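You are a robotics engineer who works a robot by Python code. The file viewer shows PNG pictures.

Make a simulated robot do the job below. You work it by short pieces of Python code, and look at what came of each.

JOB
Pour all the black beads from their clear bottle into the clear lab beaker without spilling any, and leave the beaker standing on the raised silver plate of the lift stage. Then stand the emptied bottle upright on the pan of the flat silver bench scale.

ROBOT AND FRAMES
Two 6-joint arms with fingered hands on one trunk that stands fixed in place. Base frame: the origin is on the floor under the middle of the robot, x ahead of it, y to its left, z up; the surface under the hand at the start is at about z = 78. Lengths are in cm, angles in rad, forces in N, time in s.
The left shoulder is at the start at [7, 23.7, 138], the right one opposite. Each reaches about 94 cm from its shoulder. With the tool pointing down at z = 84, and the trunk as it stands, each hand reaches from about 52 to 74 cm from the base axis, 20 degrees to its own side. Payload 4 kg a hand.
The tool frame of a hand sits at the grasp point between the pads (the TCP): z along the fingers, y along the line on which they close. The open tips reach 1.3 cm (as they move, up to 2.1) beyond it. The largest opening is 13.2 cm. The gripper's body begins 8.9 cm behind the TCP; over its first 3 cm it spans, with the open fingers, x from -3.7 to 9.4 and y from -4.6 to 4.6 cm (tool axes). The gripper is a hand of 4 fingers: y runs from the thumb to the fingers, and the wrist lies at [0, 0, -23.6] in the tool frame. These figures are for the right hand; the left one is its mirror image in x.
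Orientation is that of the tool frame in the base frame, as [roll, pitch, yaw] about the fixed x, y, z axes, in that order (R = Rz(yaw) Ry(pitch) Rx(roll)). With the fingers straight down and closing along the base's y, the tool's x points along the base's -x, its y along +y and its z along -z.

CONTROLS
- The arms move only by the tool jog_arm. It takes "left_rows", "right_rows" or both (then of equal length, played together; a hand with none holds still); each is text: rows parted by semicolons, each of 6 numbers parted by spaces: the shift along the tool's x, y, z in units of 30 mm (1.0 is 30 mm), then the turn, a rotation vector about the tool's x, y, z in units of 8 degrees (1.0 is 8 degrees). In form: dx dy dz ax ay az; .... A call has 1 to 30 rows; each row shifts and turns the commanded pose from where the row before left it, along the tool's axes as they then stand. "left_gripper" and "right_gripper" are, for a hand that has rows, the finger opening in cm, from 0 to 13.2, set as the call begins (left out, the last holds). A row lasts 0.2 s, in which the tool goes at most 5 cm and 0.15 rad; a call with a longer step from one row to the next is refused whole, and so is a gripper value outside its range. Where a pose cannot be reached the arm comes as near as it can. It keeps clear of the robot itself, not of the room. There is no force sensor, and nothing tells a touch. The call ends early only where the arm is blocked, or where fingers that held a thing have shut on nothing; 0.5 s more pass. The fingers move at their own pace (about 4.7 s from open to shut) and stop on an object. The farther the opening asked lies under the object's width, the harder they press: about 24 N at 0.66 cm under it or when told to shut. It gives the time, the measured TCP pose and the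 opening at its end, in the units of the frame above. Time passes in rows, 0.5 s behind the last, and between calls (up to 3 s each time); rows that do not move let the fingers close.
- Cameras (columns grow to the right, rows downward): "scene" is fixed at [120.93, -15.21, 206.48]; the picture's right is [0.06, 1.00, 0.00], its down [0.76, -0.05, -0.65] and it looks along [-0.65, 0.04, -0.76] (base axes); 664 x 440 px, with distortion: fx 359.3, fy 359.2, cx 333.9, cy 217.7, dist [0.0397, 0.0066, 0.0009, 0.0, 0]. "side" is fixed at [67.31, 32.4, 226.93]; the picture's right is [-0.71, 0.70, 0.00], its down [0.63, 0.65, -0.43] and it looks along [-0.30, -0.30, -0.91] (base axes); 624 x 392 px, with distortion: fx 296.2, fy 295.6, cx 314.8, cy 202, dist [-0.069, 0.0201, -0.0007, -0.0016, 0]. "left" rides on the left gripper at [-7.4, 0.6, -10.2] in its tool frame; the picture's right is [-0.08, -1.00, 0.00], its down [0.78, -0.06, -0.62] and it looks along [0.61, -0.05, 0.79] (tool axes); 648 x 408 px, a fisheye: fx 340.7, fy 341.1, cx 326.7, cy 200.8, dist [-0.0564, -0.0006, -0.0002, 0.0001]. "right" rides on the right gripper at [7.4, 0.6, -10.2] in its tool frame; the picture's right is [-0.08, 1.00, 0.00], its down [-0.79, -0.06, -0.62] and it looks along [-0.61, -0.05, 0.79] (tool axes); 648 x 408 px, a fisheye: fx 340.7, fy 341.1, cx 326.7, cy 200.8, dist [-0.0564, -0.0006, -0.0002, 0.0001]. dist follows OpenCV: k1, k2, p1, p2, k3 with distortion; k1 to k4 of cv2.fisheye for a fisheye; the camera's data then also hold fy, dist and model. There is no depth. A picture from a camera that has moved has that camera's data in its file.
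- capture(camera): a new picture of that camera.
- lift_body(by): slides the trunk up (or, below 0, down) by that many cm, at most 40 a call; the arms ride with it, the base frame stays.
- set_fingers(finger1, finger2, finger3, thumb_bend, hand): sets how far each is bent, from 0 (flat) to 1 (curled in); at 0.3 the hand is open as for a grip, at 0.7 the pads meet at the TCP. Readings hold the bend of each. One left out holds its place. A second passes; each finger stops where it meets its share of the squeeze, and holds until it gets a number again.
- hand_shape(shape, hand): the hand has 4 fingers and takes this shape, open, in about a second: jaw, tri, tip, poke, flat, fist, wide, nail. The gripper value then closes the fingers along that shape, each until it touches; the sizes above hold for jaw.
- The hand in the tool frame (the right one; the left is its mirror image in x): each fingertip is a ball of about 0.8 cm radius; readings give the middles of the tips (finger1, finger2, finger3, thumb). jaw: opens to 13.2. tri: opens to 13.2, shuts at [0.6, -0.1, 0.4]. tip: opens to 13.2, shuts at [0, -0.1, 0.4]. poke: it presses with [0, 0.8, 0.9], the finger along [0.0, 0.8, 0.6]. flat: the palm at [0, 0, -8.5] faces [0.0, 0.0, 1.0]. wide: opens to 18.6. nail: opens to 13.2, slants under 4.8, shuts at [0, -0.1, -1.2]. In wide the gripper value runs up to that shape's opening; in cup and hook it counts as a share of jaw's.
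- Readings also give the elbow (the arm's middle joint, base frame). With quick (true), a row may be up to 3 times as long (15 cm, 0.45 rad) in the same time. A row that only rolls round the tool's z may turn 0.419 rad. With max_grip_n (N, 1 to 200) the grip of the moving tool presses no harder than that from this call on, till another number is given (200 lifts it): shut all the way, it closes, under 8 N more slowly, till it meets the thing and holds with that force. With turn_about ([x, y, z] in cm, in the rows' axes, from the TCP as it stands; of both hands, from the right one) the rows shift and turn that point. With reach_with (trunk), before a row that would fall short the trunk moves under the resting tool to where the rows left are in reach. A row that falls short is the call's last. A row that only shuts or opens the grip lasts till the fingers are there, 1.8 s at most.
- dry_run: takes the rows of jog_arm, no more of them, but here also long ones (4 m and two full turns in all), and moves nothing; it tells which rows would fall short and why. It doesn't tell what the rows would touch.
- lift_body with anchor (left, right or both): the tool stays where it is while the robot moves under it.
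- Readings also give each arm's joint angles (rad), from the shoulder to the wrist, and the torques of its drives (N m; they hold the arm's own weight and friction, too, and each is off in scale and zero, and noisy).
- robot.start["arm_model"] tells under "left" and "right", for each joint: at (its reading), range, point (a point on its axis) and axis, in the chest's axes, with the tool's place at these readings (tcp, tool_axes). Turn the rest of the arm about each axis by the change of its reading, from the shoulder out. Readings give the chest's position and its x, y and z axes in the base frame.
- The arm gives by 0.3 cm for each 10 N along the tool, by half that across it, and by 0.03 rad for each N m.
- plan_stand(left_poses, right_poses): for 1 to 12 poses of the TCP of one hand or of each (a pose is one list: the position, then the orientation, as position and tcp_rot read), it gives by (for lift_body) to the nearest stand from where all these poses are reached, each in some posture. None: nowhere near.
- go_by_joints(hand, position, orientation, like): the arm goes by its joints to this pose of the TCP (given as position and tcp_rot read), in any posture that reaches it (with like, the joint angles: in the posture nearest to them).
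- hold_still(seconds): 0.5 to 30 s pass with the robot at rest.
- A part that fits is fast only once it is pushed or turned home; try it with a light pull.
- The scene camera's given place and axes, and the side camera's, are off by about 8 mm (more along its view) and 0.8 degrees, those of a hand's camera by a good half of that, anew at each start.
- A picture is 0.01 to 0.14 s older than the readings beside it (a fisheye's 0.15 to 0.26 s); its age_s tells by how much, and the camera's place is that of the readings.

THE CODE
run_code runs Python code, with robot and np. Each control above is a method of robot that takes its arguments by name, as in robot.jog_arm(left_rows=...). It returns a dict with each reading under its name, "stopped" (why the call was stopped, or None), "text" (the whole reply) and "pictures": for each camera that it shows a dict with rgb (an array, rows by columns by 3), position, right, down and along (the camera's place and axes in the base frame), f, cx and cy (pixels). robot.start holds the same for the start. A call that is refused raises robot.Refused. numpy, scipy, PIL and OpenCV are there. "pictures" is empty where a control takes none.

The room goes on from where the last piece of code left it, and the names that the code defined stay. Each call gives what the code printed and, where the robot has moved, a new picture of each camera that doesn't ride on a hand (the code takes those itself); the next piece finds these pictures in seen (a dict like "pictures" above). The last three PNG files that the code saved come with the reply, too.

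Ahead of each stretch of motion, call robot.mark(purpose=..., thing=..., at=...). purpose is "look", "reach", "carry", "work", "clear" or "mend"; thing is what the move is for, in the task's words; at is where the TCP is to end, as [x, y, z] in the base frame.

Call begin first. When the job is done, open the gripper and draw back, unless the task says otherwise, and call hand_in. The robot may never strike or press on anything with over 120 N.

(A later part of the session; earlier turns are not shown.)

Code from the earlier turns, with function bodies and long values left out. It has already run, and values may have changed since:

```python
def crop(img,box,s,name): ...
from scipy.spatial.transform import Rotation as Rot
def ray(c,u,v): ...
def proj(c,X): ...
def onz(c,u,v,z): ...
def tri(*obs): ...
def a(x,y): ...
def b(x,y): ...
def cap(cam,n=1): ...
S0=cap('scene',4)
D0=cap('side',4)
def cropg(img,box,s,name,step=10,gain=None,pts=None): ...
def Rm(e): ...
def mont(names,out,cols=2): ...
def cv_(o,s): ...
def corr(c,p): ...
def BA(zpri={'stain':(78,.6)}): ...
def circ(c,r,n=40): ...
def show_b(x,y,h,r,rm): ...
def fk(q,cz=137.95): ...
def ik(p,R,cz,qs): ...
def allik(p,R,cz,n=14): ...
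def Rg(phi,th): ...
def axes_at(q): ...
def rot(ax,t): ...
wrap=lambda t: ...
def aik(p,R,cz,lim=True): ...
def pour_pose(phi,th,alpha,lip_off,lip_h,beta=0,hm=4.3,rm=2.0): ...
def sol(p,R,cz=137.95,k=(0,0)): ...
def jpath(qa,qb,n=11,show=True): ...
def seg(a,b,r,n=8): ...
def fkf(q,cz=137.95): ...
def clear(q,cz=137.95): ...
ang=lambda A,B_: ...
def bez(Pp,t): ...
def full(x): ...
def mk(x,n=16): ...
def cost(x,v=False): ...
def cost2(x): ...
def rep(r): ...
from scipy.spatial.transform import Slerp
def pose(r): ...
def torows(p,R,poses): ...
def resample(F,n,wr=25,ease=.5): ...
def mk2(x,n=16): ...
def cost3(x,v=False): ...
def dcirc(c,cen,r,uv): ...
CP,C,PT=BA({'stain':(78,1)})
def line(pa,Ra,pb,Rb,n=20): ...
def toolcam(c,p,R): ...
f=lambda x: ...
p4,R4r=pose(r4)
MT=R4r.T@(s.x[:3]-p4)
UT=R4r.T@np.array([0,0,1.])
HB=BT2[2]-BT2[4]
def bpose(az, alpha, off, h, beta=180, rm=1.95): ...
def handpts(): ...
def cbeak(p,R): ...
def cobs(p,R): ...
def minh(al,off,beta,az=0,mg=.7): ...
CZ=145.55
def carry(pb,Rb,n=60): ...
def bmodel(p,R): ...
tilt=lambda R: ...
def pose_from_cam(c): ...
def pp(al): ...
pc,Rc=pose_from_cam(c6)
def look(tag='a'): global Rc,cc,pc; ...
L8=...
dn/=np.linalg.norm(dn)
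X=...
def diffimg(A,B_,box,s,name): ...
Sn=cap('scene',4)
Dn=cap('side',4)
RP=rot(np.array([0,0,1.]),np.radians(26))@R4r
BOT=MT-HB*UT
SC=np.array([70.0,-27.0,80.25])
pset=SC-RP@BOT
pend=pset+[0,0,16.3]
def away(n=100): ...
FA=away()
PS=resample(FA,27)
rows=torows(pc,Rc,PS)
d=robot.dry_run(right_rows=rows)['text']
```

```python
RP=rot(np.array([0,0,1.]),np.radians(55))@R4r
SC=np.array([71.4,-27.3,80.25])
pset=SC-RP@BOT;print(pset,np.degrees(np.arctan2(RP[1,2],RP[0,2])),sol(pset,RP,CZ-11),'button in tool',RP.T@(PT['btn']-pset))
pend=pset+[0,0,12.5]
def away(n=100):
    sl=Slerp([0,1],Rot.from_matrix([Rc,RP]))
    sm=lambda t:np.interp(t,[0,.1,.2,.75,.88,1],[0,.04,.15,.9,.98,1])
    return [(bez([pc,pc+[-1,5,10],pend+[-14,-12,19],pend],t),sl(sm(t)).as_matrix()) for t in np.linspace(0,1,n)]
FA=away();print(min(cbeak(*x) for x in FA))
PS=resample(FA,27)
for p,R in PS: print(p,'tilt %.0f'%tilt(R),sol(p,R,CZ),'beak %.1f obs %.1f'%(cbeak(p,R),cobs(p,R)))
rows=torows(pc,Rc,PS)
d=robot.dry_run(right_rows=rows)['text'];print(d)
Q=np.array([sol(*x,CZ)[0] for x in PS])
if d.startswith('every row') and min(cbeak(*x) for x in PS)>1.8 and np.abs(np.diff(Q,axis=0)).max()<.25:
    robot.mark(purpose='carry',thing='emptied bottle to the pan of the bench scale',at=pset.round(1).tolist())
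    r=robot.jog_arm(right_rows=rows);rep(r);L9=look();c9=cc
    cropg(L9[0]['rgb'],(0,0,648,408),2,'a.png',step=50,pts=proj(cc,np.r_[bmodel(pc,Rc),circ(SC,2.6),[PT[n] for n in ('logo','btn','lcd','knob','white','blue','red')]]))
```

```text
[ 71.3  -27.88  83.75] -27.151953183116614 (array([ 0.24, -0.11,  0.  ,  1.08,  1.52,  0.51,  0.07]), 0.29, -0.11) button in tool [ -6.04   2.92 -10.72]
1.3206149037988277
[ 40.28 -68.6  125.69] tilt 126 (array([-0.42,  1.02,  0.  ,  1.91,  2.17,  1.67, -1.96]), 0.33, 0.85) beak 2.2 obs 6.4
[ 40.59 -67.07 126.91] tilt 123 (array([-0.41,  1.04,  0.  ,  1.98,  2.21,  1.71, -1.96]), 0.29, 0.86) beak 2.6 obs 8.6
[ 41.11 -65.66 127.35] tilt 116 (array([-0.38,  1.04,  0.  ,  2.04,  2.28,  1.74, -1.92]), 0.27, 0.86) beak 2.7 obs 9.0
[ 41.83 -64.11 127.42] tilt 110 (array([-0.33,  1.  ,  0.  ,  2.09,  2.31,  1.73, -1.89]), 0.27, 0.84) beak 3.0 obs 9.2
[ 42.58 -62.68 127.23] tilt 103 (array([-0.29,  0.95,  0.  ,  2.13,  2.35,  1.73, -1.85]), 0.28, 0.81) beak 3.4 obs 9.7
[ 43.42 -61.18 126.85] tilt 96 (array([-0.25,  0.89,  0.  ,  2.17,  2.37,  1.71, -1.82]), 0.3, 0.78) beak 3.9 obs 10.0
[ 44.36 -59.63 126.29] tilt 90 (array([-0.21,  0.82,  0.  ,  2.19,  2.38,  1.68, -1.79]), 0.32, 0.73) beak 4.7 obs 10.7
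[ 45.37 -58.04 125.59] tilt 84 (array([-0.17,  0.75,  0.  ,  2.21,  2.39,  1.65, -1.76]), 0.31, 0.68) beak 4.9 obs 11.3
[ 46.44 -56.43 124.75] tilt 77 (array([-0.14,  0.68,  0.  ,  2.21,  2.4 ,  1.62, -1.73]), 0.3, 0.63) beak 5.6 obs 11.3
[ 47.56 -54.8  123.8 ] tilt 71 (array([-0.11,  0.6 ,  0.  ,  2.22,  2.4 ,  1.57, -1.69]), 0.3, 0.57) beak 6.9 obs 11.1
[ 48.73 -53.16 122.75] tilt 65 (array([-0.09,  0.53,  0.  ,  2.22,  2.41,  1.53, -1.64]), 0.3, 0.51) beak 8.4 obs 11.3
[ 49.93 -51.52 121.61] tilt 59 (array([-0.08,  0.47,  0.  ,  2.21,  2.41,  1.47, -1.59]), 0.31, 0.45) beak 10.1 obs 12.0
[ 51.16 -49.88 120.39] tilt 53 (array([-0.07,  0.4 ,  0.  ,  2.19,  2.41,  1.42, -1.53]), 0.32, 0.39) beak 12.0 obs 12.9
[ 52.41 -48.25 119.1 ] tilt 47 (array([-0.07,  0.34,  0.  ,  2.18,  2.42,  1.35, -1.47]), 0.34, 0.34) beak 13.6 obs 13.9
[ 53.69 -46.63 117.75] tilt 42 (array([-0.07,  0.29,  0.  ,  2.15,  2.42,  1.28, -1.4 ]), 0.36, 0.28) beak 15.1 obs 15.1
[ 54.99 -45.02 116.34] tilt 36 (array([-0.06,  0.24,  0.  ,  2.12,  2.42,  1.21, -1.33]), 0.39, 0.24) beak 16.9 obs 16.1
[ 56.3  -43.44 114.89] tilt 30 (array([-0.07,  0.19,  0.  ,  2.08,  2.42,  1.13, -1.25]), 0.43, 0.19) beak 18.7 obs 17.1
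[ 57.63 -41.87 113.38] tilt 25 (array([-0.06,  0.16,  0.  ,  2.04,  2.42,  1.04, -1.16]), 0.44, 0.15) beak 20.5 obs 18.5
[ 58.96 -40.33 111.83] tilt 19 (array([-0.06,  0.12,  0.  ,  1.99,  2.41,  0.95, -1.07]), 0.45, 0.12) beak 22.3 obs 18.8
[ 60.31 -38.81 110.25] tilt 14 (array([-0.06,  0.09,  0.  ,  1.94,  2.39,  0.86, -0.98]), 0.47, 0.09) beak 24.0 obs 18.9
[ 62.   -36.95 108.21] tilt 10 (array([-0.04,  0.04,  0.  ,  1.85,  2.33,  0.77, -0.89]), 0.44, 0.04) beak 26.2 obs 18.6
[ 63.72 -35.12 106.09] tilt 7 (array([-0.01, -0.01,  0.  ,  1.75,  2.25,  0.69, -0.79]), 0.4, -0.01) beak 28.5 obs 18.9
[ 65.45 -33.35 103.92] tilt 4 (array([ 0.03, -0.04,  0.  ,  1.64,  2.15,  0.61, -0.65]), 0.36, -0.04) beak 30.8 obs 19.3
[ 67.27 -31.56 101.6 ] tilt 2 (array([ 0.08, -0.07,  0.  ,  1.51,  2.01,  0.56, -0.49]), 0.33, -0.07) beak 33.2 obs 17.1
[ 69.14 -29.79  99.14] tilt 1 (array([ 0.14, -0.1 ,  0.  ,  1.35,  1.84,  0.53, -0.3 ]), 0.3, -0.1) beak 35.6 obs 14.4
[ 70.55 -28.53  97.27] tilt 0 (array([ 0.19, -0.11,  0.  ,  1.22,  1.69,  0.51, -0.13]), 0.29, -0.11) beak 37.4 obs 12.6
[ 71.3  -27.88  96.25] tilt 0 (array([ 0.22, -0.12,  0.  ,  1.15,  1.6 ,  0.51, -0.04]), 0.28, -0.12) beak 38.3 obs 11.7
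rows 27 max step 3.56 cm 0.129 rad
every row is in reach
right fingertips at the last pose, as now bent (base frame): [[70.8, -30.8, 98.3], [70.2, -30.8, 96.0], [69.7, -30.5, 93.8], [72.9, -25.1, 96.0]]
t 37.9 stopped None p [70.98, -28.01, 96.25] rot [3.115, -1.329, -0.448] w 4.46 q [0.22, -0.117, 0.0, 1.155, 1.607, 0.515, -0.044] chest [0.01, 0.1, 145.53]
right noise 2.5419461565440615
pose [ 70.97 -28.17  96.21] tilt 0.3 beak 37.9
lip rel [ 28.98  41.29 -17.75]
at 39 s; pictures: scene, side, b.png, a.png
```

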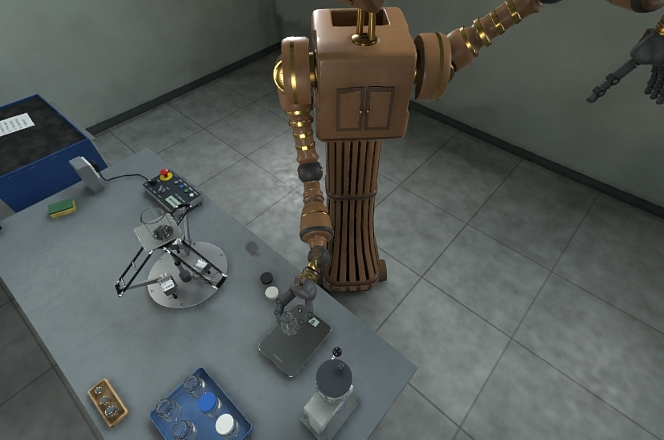

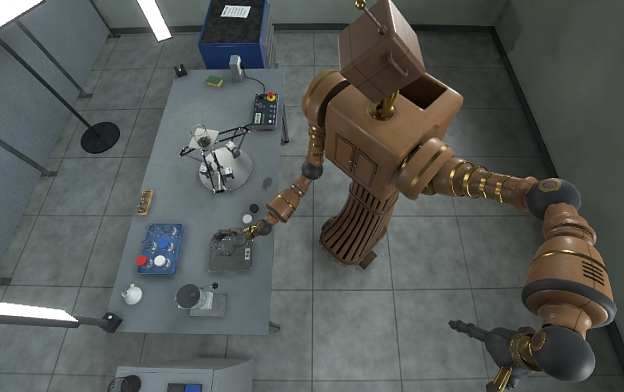

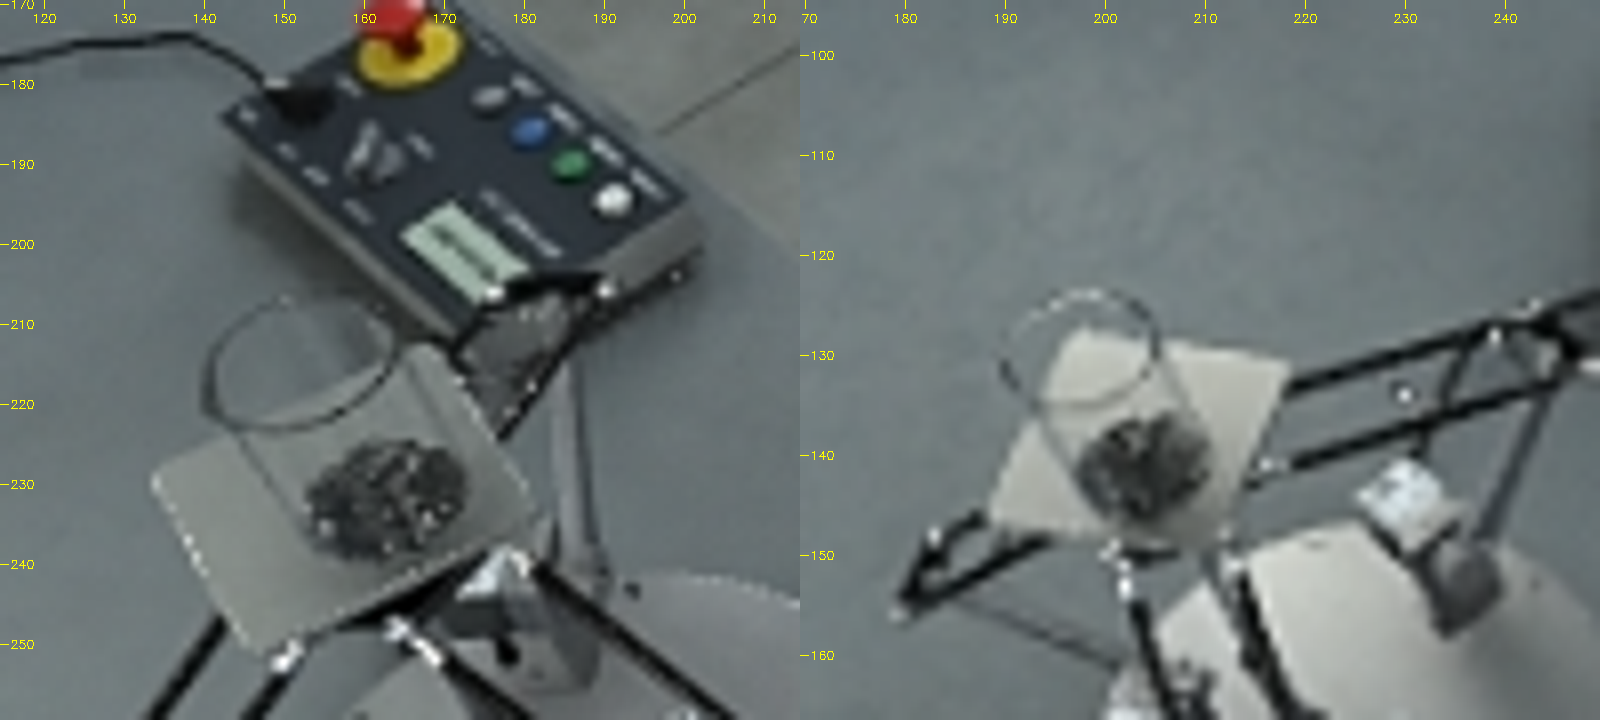

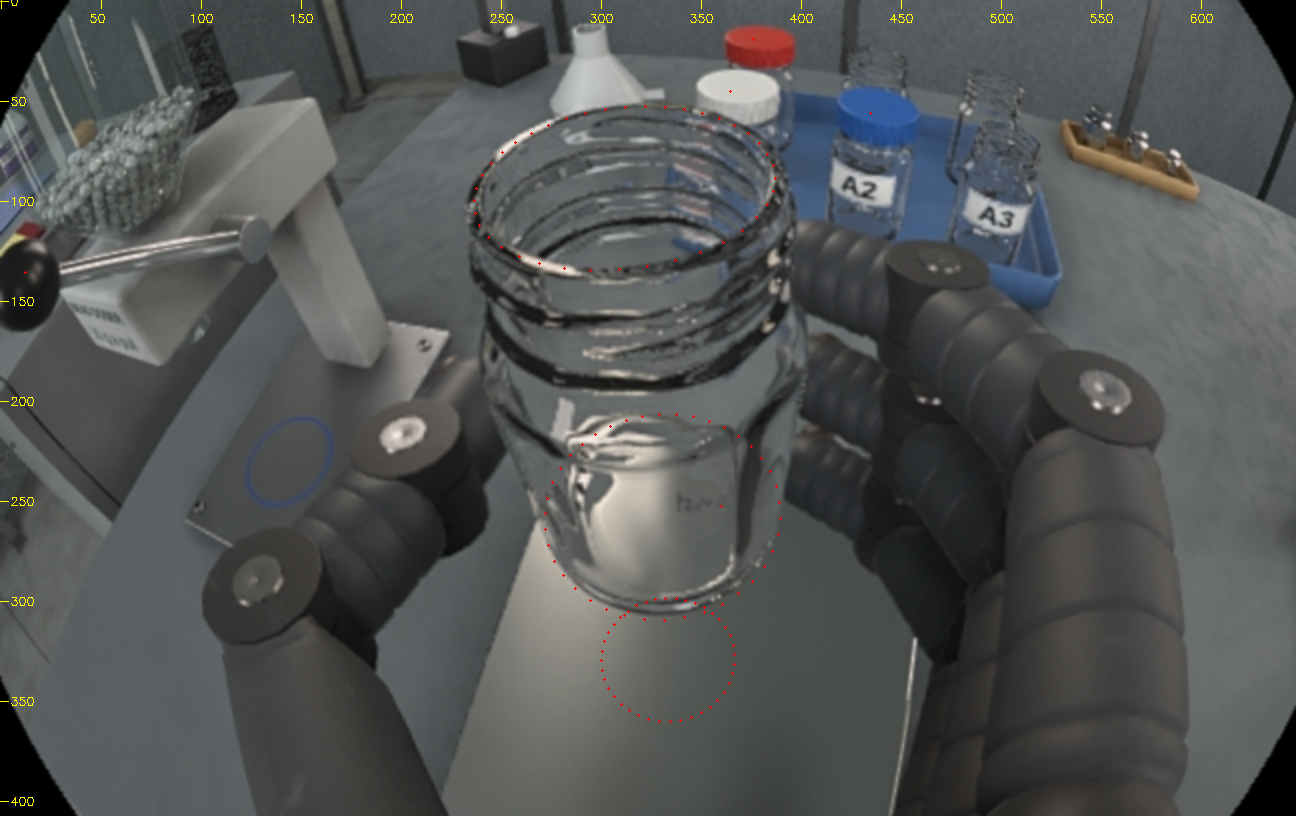

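```python
r=robot.lift_body(by=-11.3);rep(r);print(r['right_joint torques'])
def look2():
    global cc,pc,Rc
    cap('right');cap('right');cap('right')
    Rn=cap('right',2);cc=corr(Rn,CP['R']);pc,Rc=pose_from_cam(cc);print('pose',pc,'tilt %.1f'%tilt(Rc))
    cropg(Rn['rgb'],(0,0,648,408),2,'a.png',step=50,pts=proj(cc,np.r_[bmodel(pc,Rc),[PT[n] for n in ('logo','btn','lcd','knob','white','blue','red')]]))
    Sn=cap('scene',2);Dn=cap('side',2)
    cropg(Sn['rgb'],(250,285,350,385),8,'/tmp/1.bmp');cropg(Dn['rgb'],(200,210,280,290),10,'/tmp/2.bmp');mont(['/tmp/1.bmp','/tmp/2.bmp'],'b.png')
    return Rn,Sn,Dn
L10=look2();c10=cc
```

```text
t 40.5 stopped None p [70.96, -28.0, 85.01] rot [3.12, -1.326, -0.451] w 4.46 q [0.216, -0.117, 0.0, 1.162, 1.618, 0.513, -0.054] chest [0.03, 0.04, 134.21]
[13.12, -2.15, 0.69, 10.31, -0.56, 0.13, -0.16]
right noise 1.1371601888136662
pose [ 70.82 -28.06  84.94] tilt 0.3
scene noise 1.139899746655633
side noise 1.1394406990142047
at 40 s; pictures: scene, side, a.png, b.png
```

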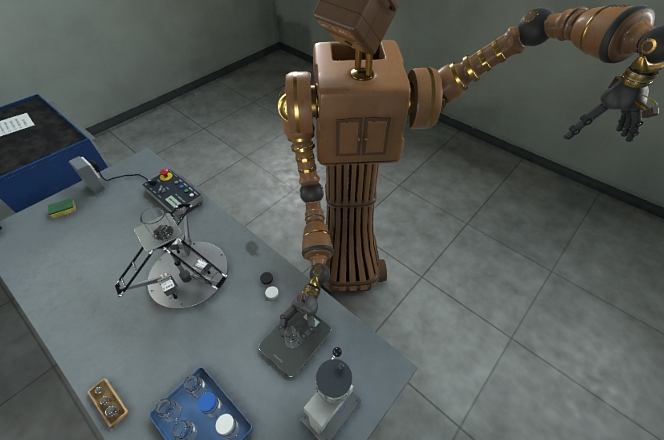

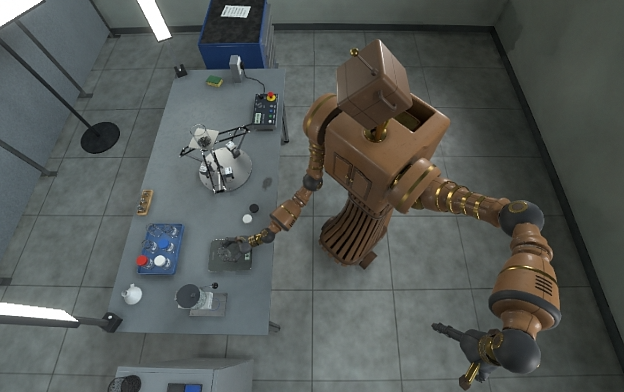

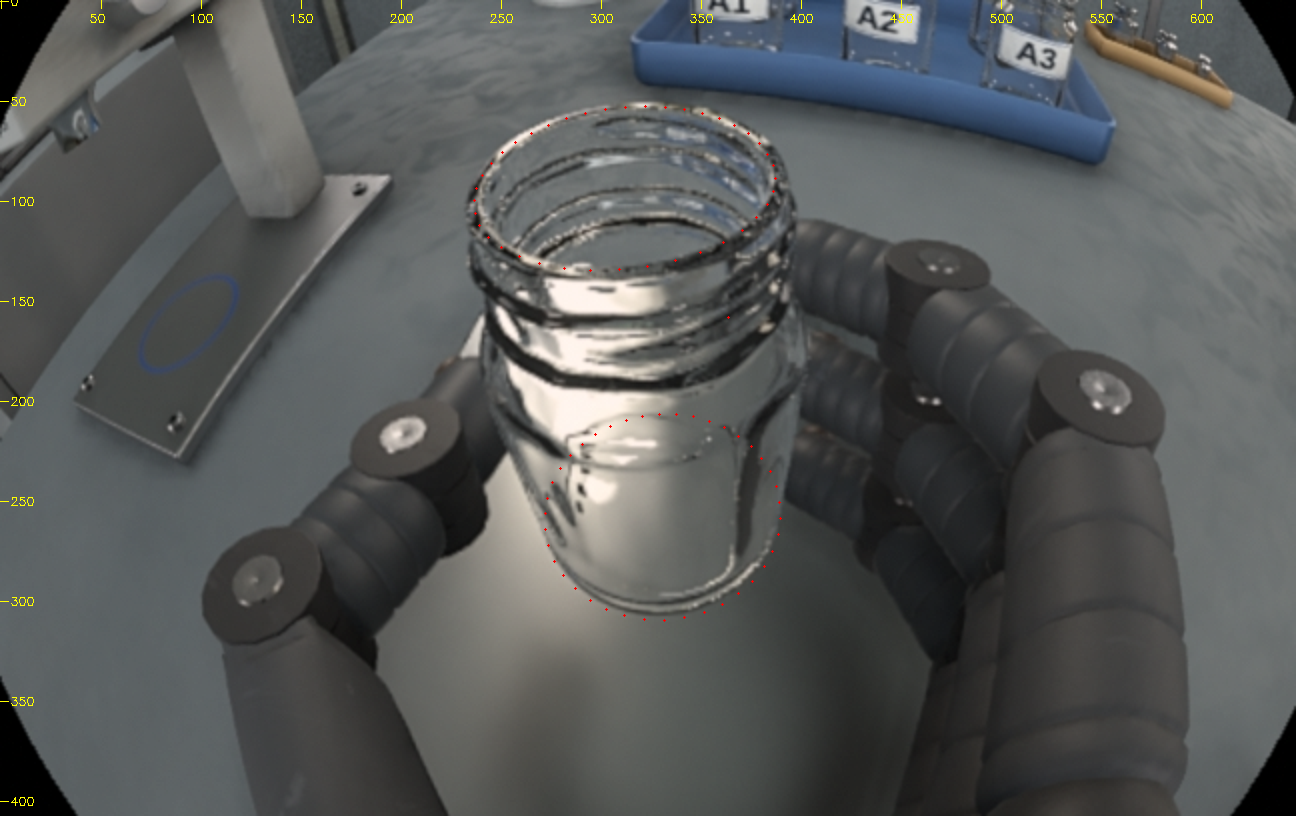

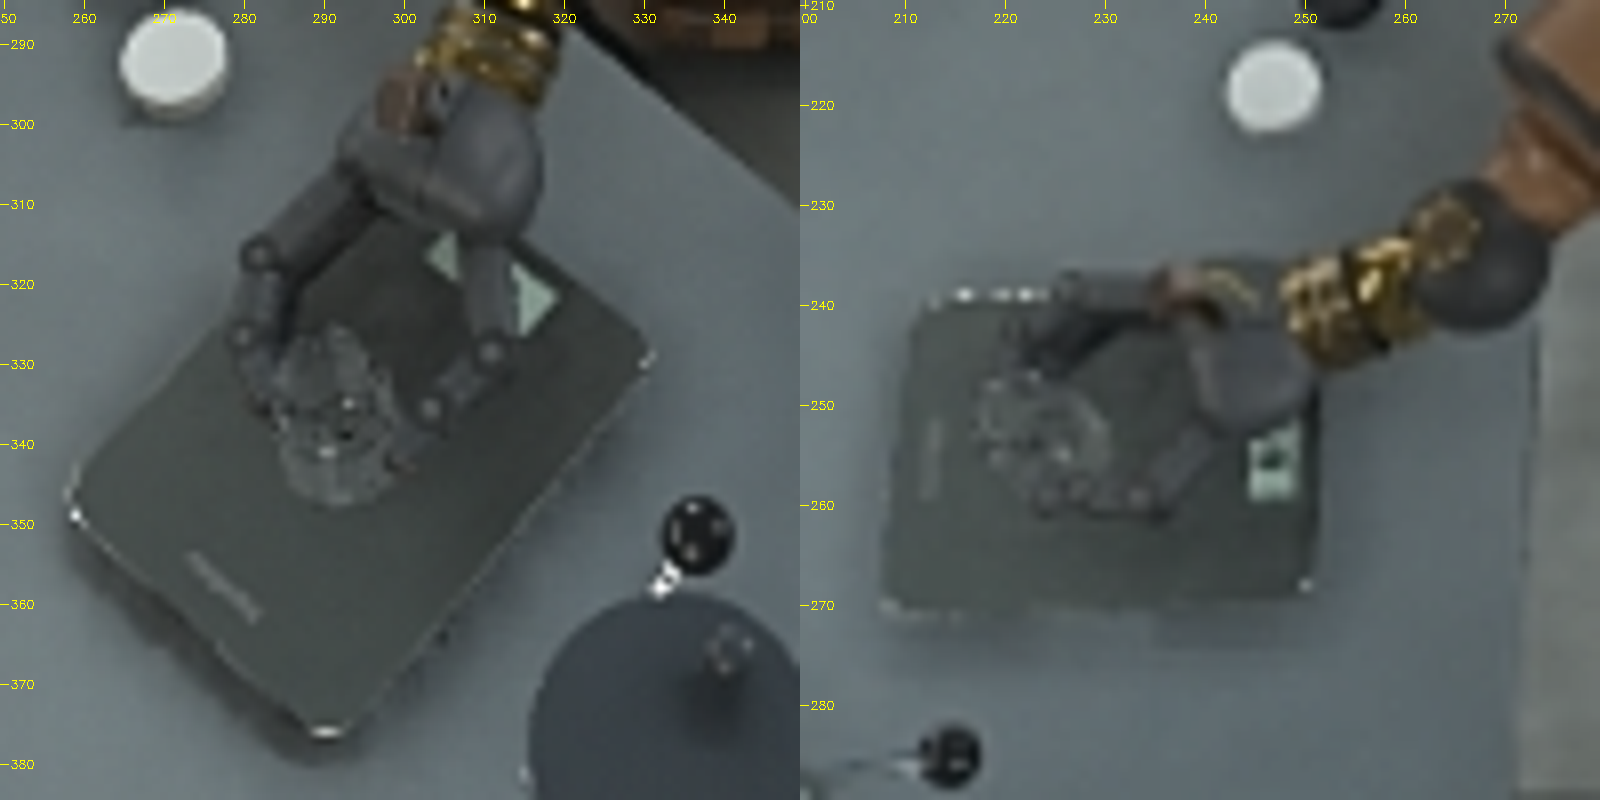

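```python
tg=np.array([71.1,-27.95,83.85])
PS=[(pc+(tg-pc)*t,Rc) for t in (.4,.7,.88,1)]
r=robot.jog_arm(right_rows=torows(pc,Rc,PS));rep(r);print(r['right_joint torques'])
L11=look2()
```

```text
rows 4 max step 0.45 cm 0.000 rad
t 41.4 stopped None p [71.37, -27.99, 84.01] rot [3.109, -1.327, -0.441] w 4.46 q [0.239, -0.115, 0.0, 1.1, 1.546, 0.515, 0.028] chest [0.06, -0.04, 134.32]
[11.76, -3.36, 0.63, 8.92, -0.14, 0.12, -0.19]
right noise 2.5222621196993336
pose [ 71.2  -28.    84.05] tilt 0.3
scene noise 1.1395022513504518
side noise 1.137134557004621
at 41 s; pictures: scene, side, a.png, b.png
```

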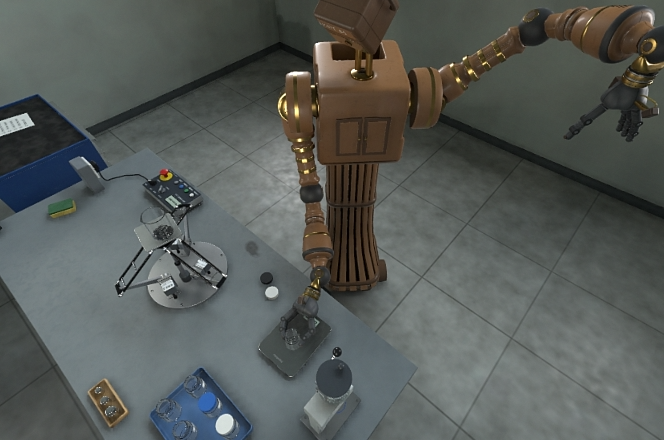

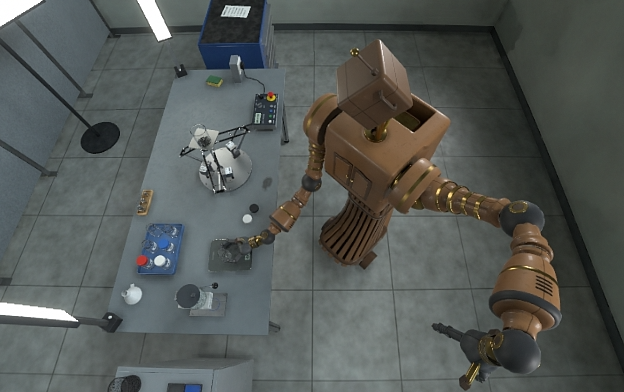

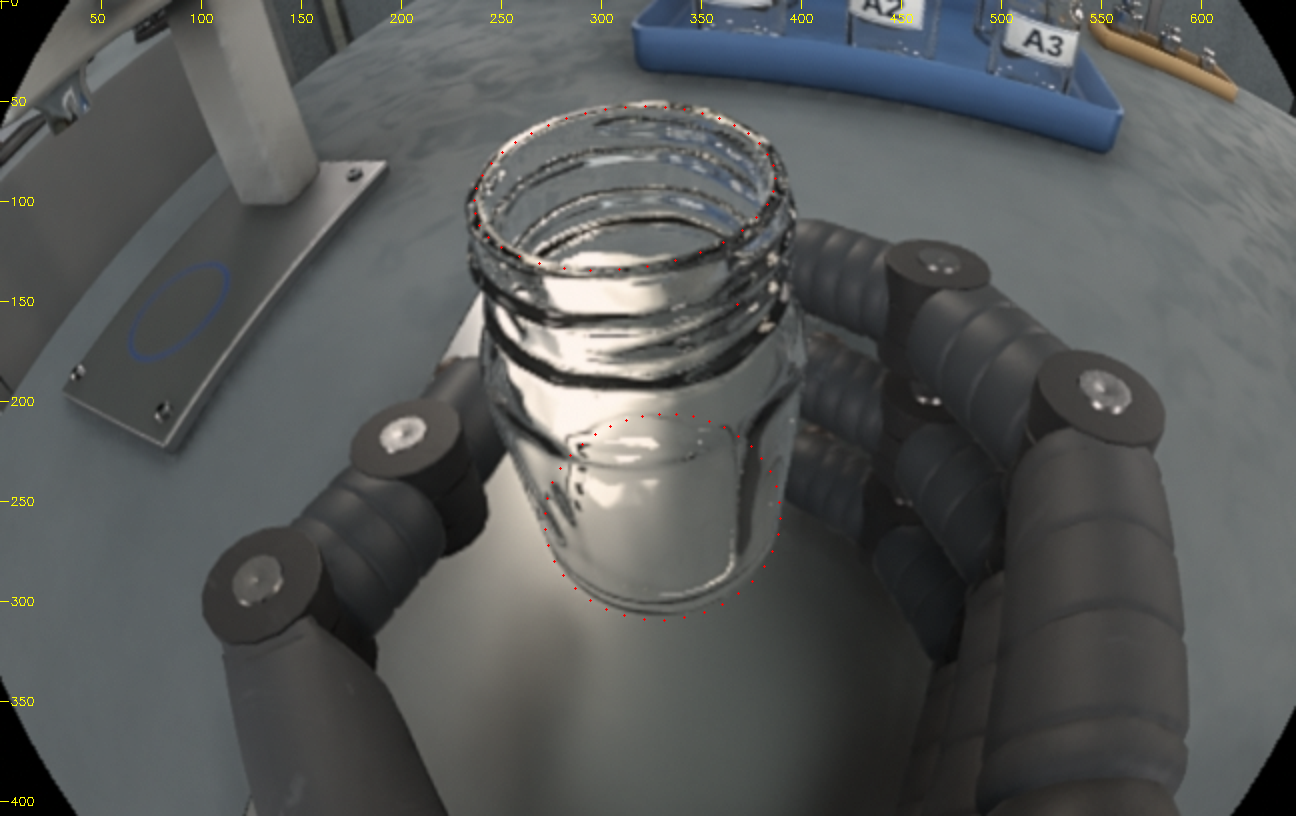

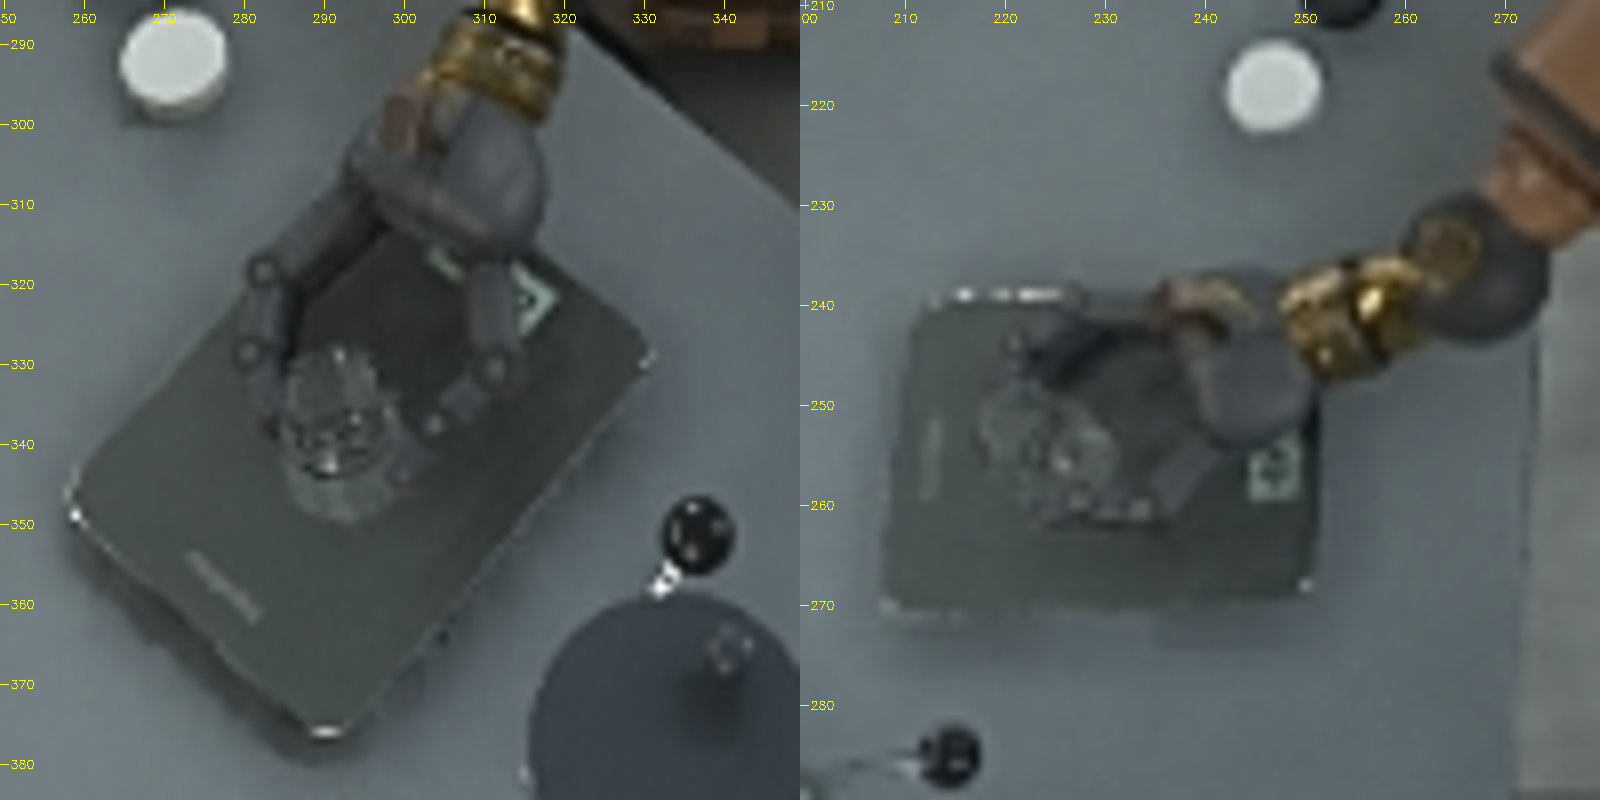

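```python
bk=-Rc[:,2].copy();bk[2]=0;bk/=np.linalg.norm(bk)
pf=pc+[-13,-.5,14]
Fz=[(bez([pc,pc+3*bk+[0,0,4],pc+6*bk+[-1,-1,9],pf],t),Rc) for t in np.linspace(0,1,30)]
PS=resample(Fz,9)
for p,R in PS: print(p,Rc.T@(p-pc),sol(p,R,134.3),round(cobs(p,R),1))
rows=torows(pc,Rc,PS)
d=robot.dry_run(right_rows=rows)['text'];print(d)
if d.startswith('every row'):
    robot.mark(purpose='clear',thing='emptied bottle',at=pf.round(1).tolist())
    r=robot.jog_arm(right_rows='0 0 0 0 0 0',right_gripper=9.0);rep(r)
    if r['right_gripper_width']>7.8:
        r=robot.jog_arm(right_rows=rows);rep(r)
    L12=look2()
    cropg(L12[0]['rgb'],(0,0,648,408),2,'a.png',step=50)
```

```text
[ 70.62 -27.72  84.91] [ 0.68  0.03 -0.82] (array([ 0.21, -0.13,  0.  ,  1.17,  1.6 ,  0.52, -0.04]), 0.28, -0.13) 14.0
[ 69.5  -27.31  86.51] [ 1.95  0.19 -2.36] (array([ 0.16, -0.14,  0.  ,  1.28,  1.68,  0.52, -0.16]), 0.26, -0.14) 14.9
[ 67.91 -26.98  88.62] [ 3.62  0.64 -4.38] (array([ 0.1 , -0.16,  0.  ,  1.41,  1.79,  0.53, -0.31]), 0.24, -0.16) 16.2
[ 66.21 -26.88  90.67] [ 5.23  1.35 -6.39] (array([ 0.04, -0.18,  0.  ,  1.53,  1.88,  0.54, -0.44]), 0.22, -0.18) 17.0
[ 64.4  -27.    92.62] [ 6.75  2.29 -8.36] (array([-0.01, -0.2 ,  0.  ,  1.65,  1.97,  0.55, -0.56]), 0.2, -0.2) 17.7
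[ 62.5  -27.3   94.47] [  8.16   3.45 -10.3 ] (array([-0.07, -0.21,  0.  ,  1.76,  2.05,  0.56, -0.67]), 0.19, -0.21) 19.0
[ 60.53 -27.78  96.2 ] [  9.46   4.79 -12.2 ] (array([-0.12, -0.22,  0.  ,  1.86,  2.12,  0.58, -0.77]), 0.18, -0.22) 20.1
[ 59.02 -28.23  97.42] [ 10.37   5.89 -13.6 ] (array([-0.16, -0.23,  0.  ,  1.94,  2.17,  0.59, -0.83]), 0.17, -0.23) 19.6
[ 58.2  -28.5   98.05] [ 10.83   6.51 -14.34] (array([-0.18, -0.23,  0.  ,  1.98,  2.2 ,  0.6 , -0.86]), 0.17, -0.23) 19.3
rows 9 max step 2.67 cm 0.000 rad
right hand would fall short: row 4, 5, 6 (row 4: the arm would meet the robot's body; short by 1.4 cm and 0.0 rad; the last pose is in reach with the trunk moved by 10.0 cm; with reach_with the robot looks for a place from which the rows are in reach)
right fingertips at the last pose, as now bent (base frame): [[58.1, -31.3, 100.0], [57.5, -31.2, 97.8], [57.0, -31.0, 95.6], [60.2, -25.5, 97.8]]
at 41 s; pictures: scene, side
```

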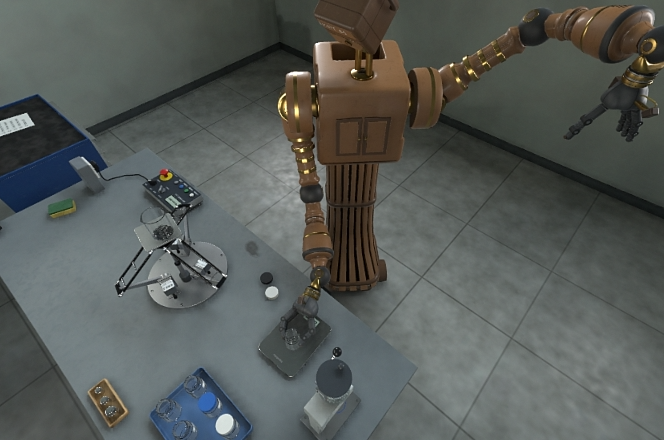

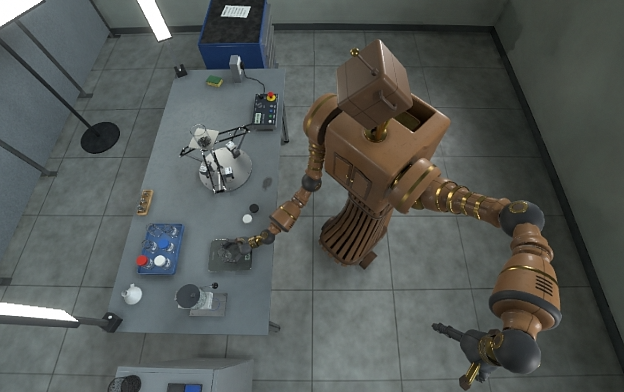

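```python
pf=pc+[-8,0,16];Rf=rot(np.array([0,0,1.]),np.radians(12))@Rc
sl=Slerp([0,1],Rot.from_matrix([Rc,Rf]))
Fz=[(bez([pc,pc+1.5*bk+[0,0,5],pc+3.5*bk+[-.5,-.5,11],pf],t),sl(t).as_matrix()) for t in np.linspace(0,1,30)]
PS=resample(Fz,9)
for p,R in PS: print(p,Rc.T@(p-pc),sol(p,R,134.3),round(cobs(p,R),1))
rows=torows(pc,Rc,PS)
d=robot.dry_run(right_rows=rows)['text'];print(d)
if d.startswith('every row'):
    robot.mark(purpose='clear',thing='emptied bottle',at=pf.round(1).tolist())
    r=robot.jog_arm(right_rows='0 0 0 0 0 0',right_gripper=9.0);rep(r)
    if r['right_gripper_width']>7.8:
        r=robot.jog_arm(right_rows=rows);rep(r)
    L12=look2()
    cropg(L12[0]['rgb'],(0,0,648,408),2,'a.png',step=50)
    diffimg(S0['rgb'],L12[1]['rgb'],(0,130,440,440),2.4,'/tmp/1.bmp');diffimg(D0['rgb'],L12[2]['rgb'],(90,50,330,350),2.5,'/tmp/2.bmp');mont(['/tmp/1.bmp','/tmp/2.bmp'],'c.png')
```

```text
[ 70.94 -27.87  84.99] [ 0.84  0.02 -0.5 ] (array([ 0.21, -0.12,  0.  ,  1.17,  1.61,  0.5 , -0.05]), 0.28, -0.12) 13.9
[ 70.41 -27.67  86.75] [ 2.41  0.09 -1.47] (array([ 0.17, -0.12,  0.  ,  1.27,  1.73,  0.48, -0.2 ]), 0.28, -0.12) 14.3
[ 69.6  -27.46  89.07] [ 4.47  0.29 -2.82] (array([ 0.13, -0.12,  0.  ,  1.4 ,  1.91,  0.47, -0.4 ]), 0.28, -0.12) 15.0
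[ 68.66 -27.34  91.36] [ 6.48  0.63 -4.24] (array([ 0.08, -0.12,  0.  ,  1.52,  2.08,  0.47, -0.59]), 0.28, -0.12) 15.3
[ 67.58 -27.32  93.6 ] [ 8.41  1.13 -5.71] (array([ 0.04, -0.12,  0.  ,  1.63,  2.24,  0.49, -0.77]), 0.28, -0.12) 15.5
[ 66.35 -27.4   95.76] [10.26  1.78 -7.25] (array([ 0.01, -0.11,  0.  ,  1.73,  2.39,  0.51, -0.92]), 0.29, -0.11) 16.0
[ 64.97 -27.61  97.83] [11.98  2.61 -8.85] (array([-0.03, -0.09,  0.  ,  1.84,  2.52,  0.55, -1.05]), 0.31, -0.09) 16.9
[ 63.84 -27.84  99.3 ] [ 13.19   3.35 -10.07] (array([-0.06, -0.08,  0.  ,  1.91,  2.6 ,  0.58, -1.13]), 0.26, -0.08) 18.0
[ 63.2  -28.   100.05] [ 13.8    3.79 -10.73] (array([-0.07, -0.07,  0.  ,  1.95,  2.64,  0.6 , -1.16]), 0.22, -0.07) 18.6
rows 9 max step 2.49 cm 0.030 rad
every row is in reach
right fingertips at the last pose, as now bent (base frame): [[63.7, -30.7, 102.0], [63.1, -30.8, 99.8], [62.5, -30.6, 97.6], [64.5, -24.6, 99.8]]
t 43.0 stopped None p [71.43, -27.9, 83.92] rot [3.117, -1.327, -0.448] w 8.83 q [0.239, -0.115, 0.0, 1.098, 1.545, 0.515, 0.031] chest [0.11, -0.06, 134.31]
t 45.2 stopped None p [63.25, -27.91, 99.87] rot [3.138, -1.323, -0.258] w 8.83 q [-0.072, -0.058, 0.0, 1.95, 2.663, 0.604, -1.161] chest [0.1, -0.07, 134.31]
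right noise 1.7148397459179283
pose [ 63.04 -28.19  99.8 ] tilt 0.5
scene noise 1.1369858344131833
side noise 1.136613986635242
at 45 s; pictures: scene, side, b.png, a.png
```

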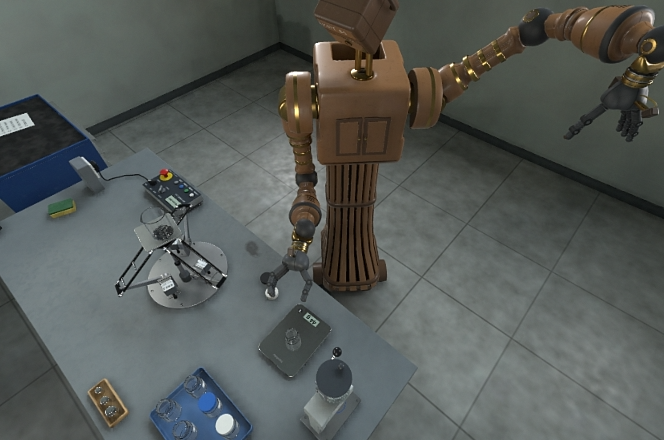

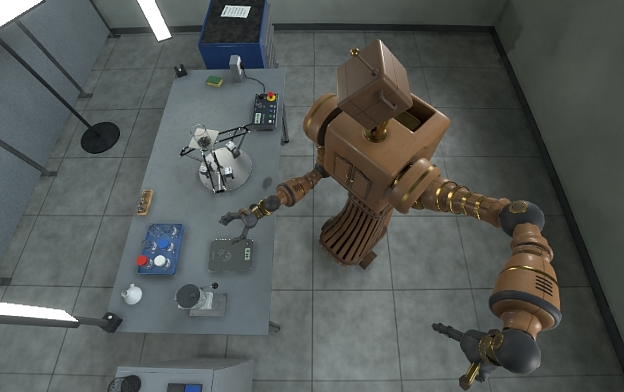

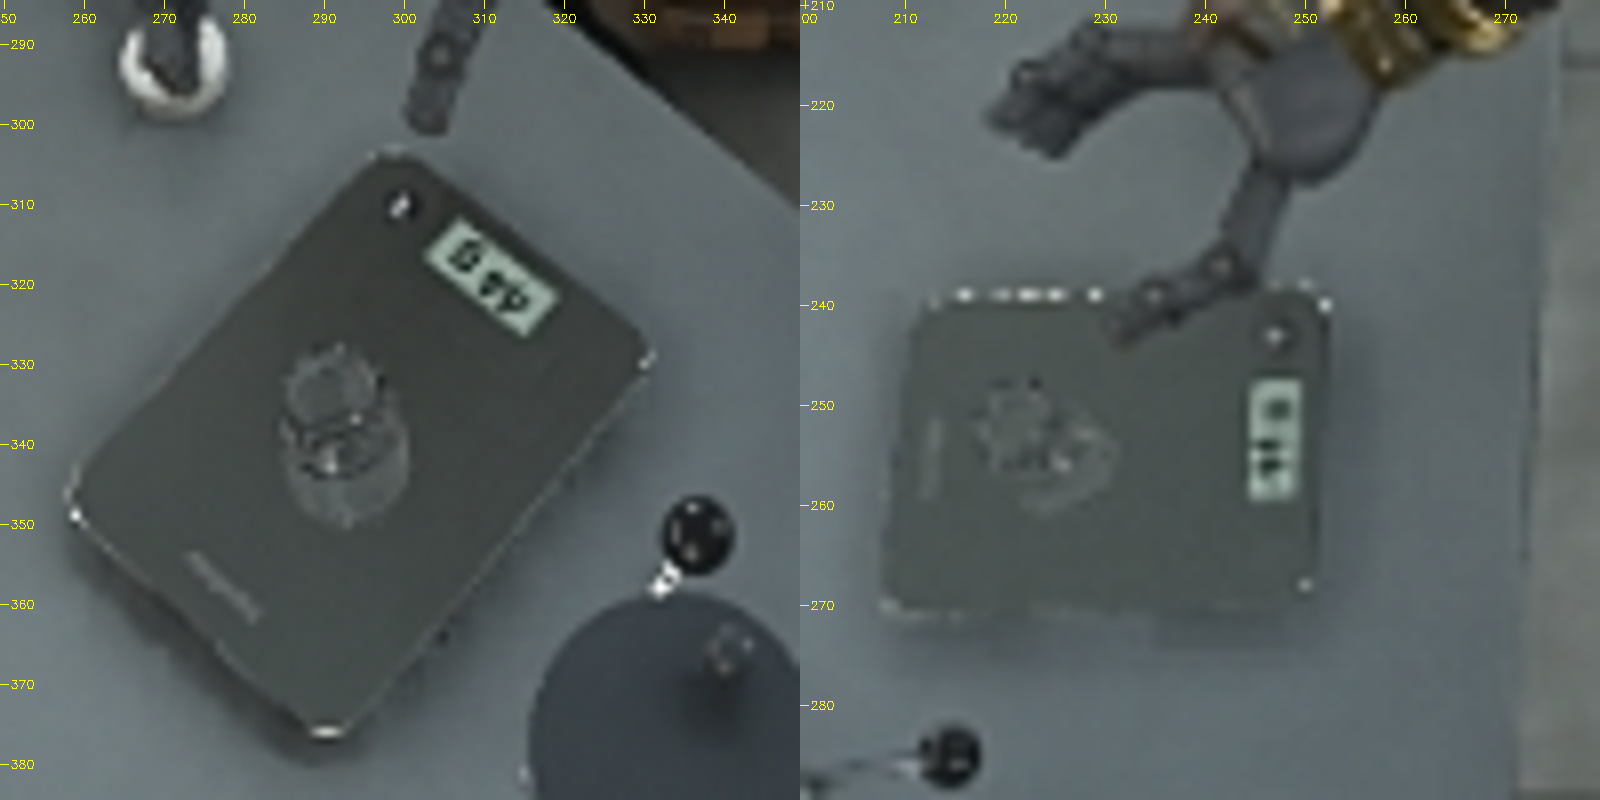

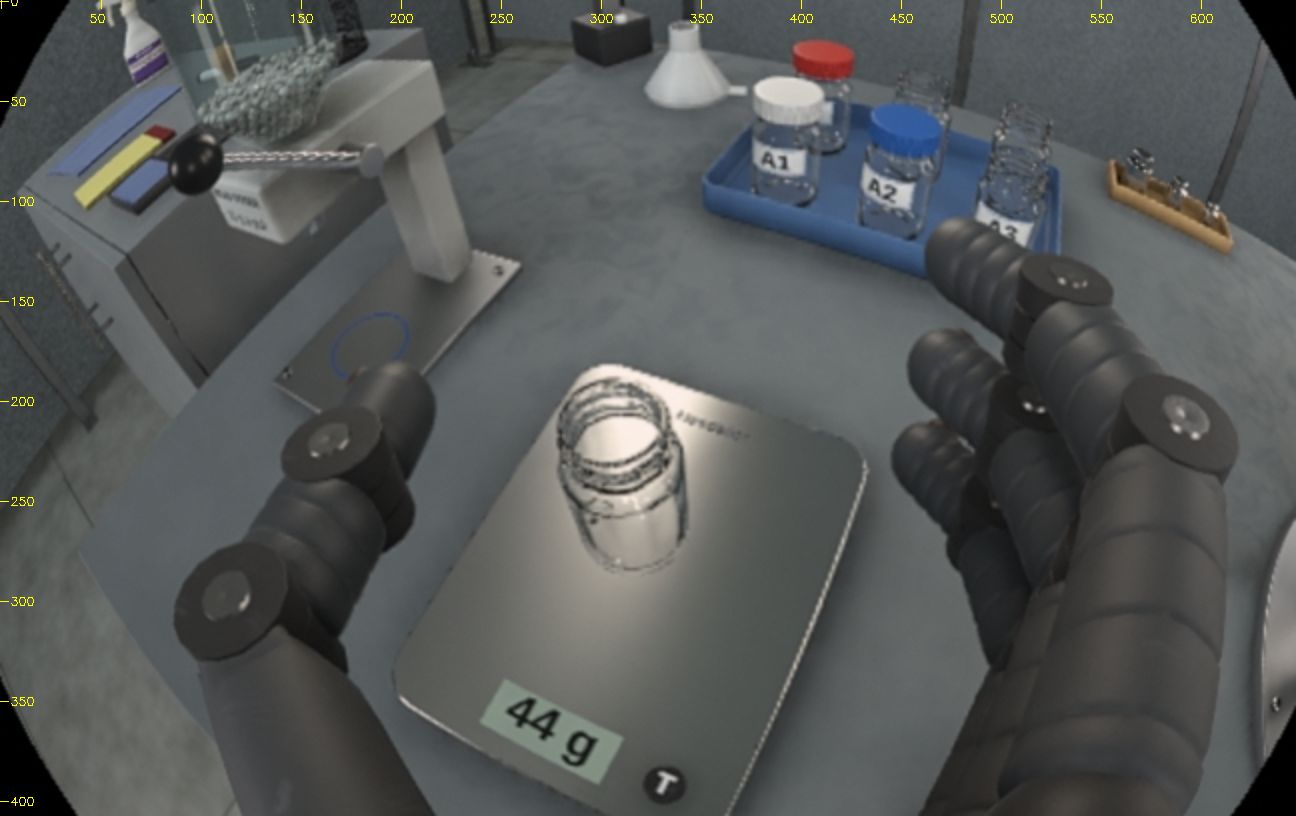

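View /workdir/runs/start0/c.png

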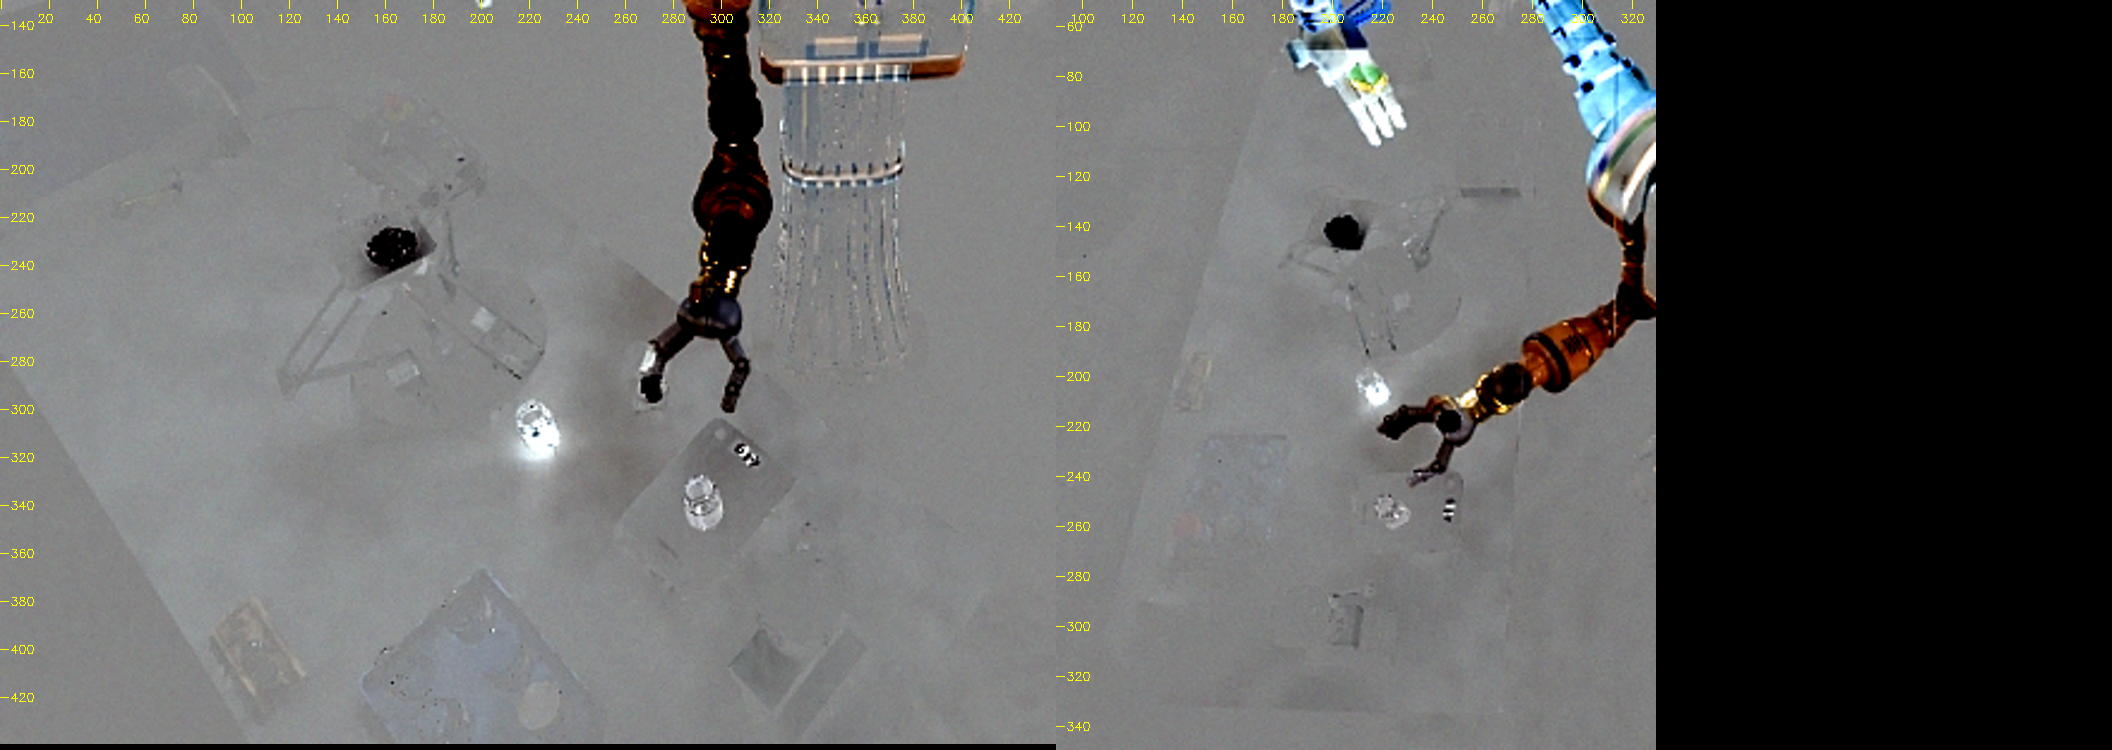

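Request:
hand_in()

```text
Handed in.
```

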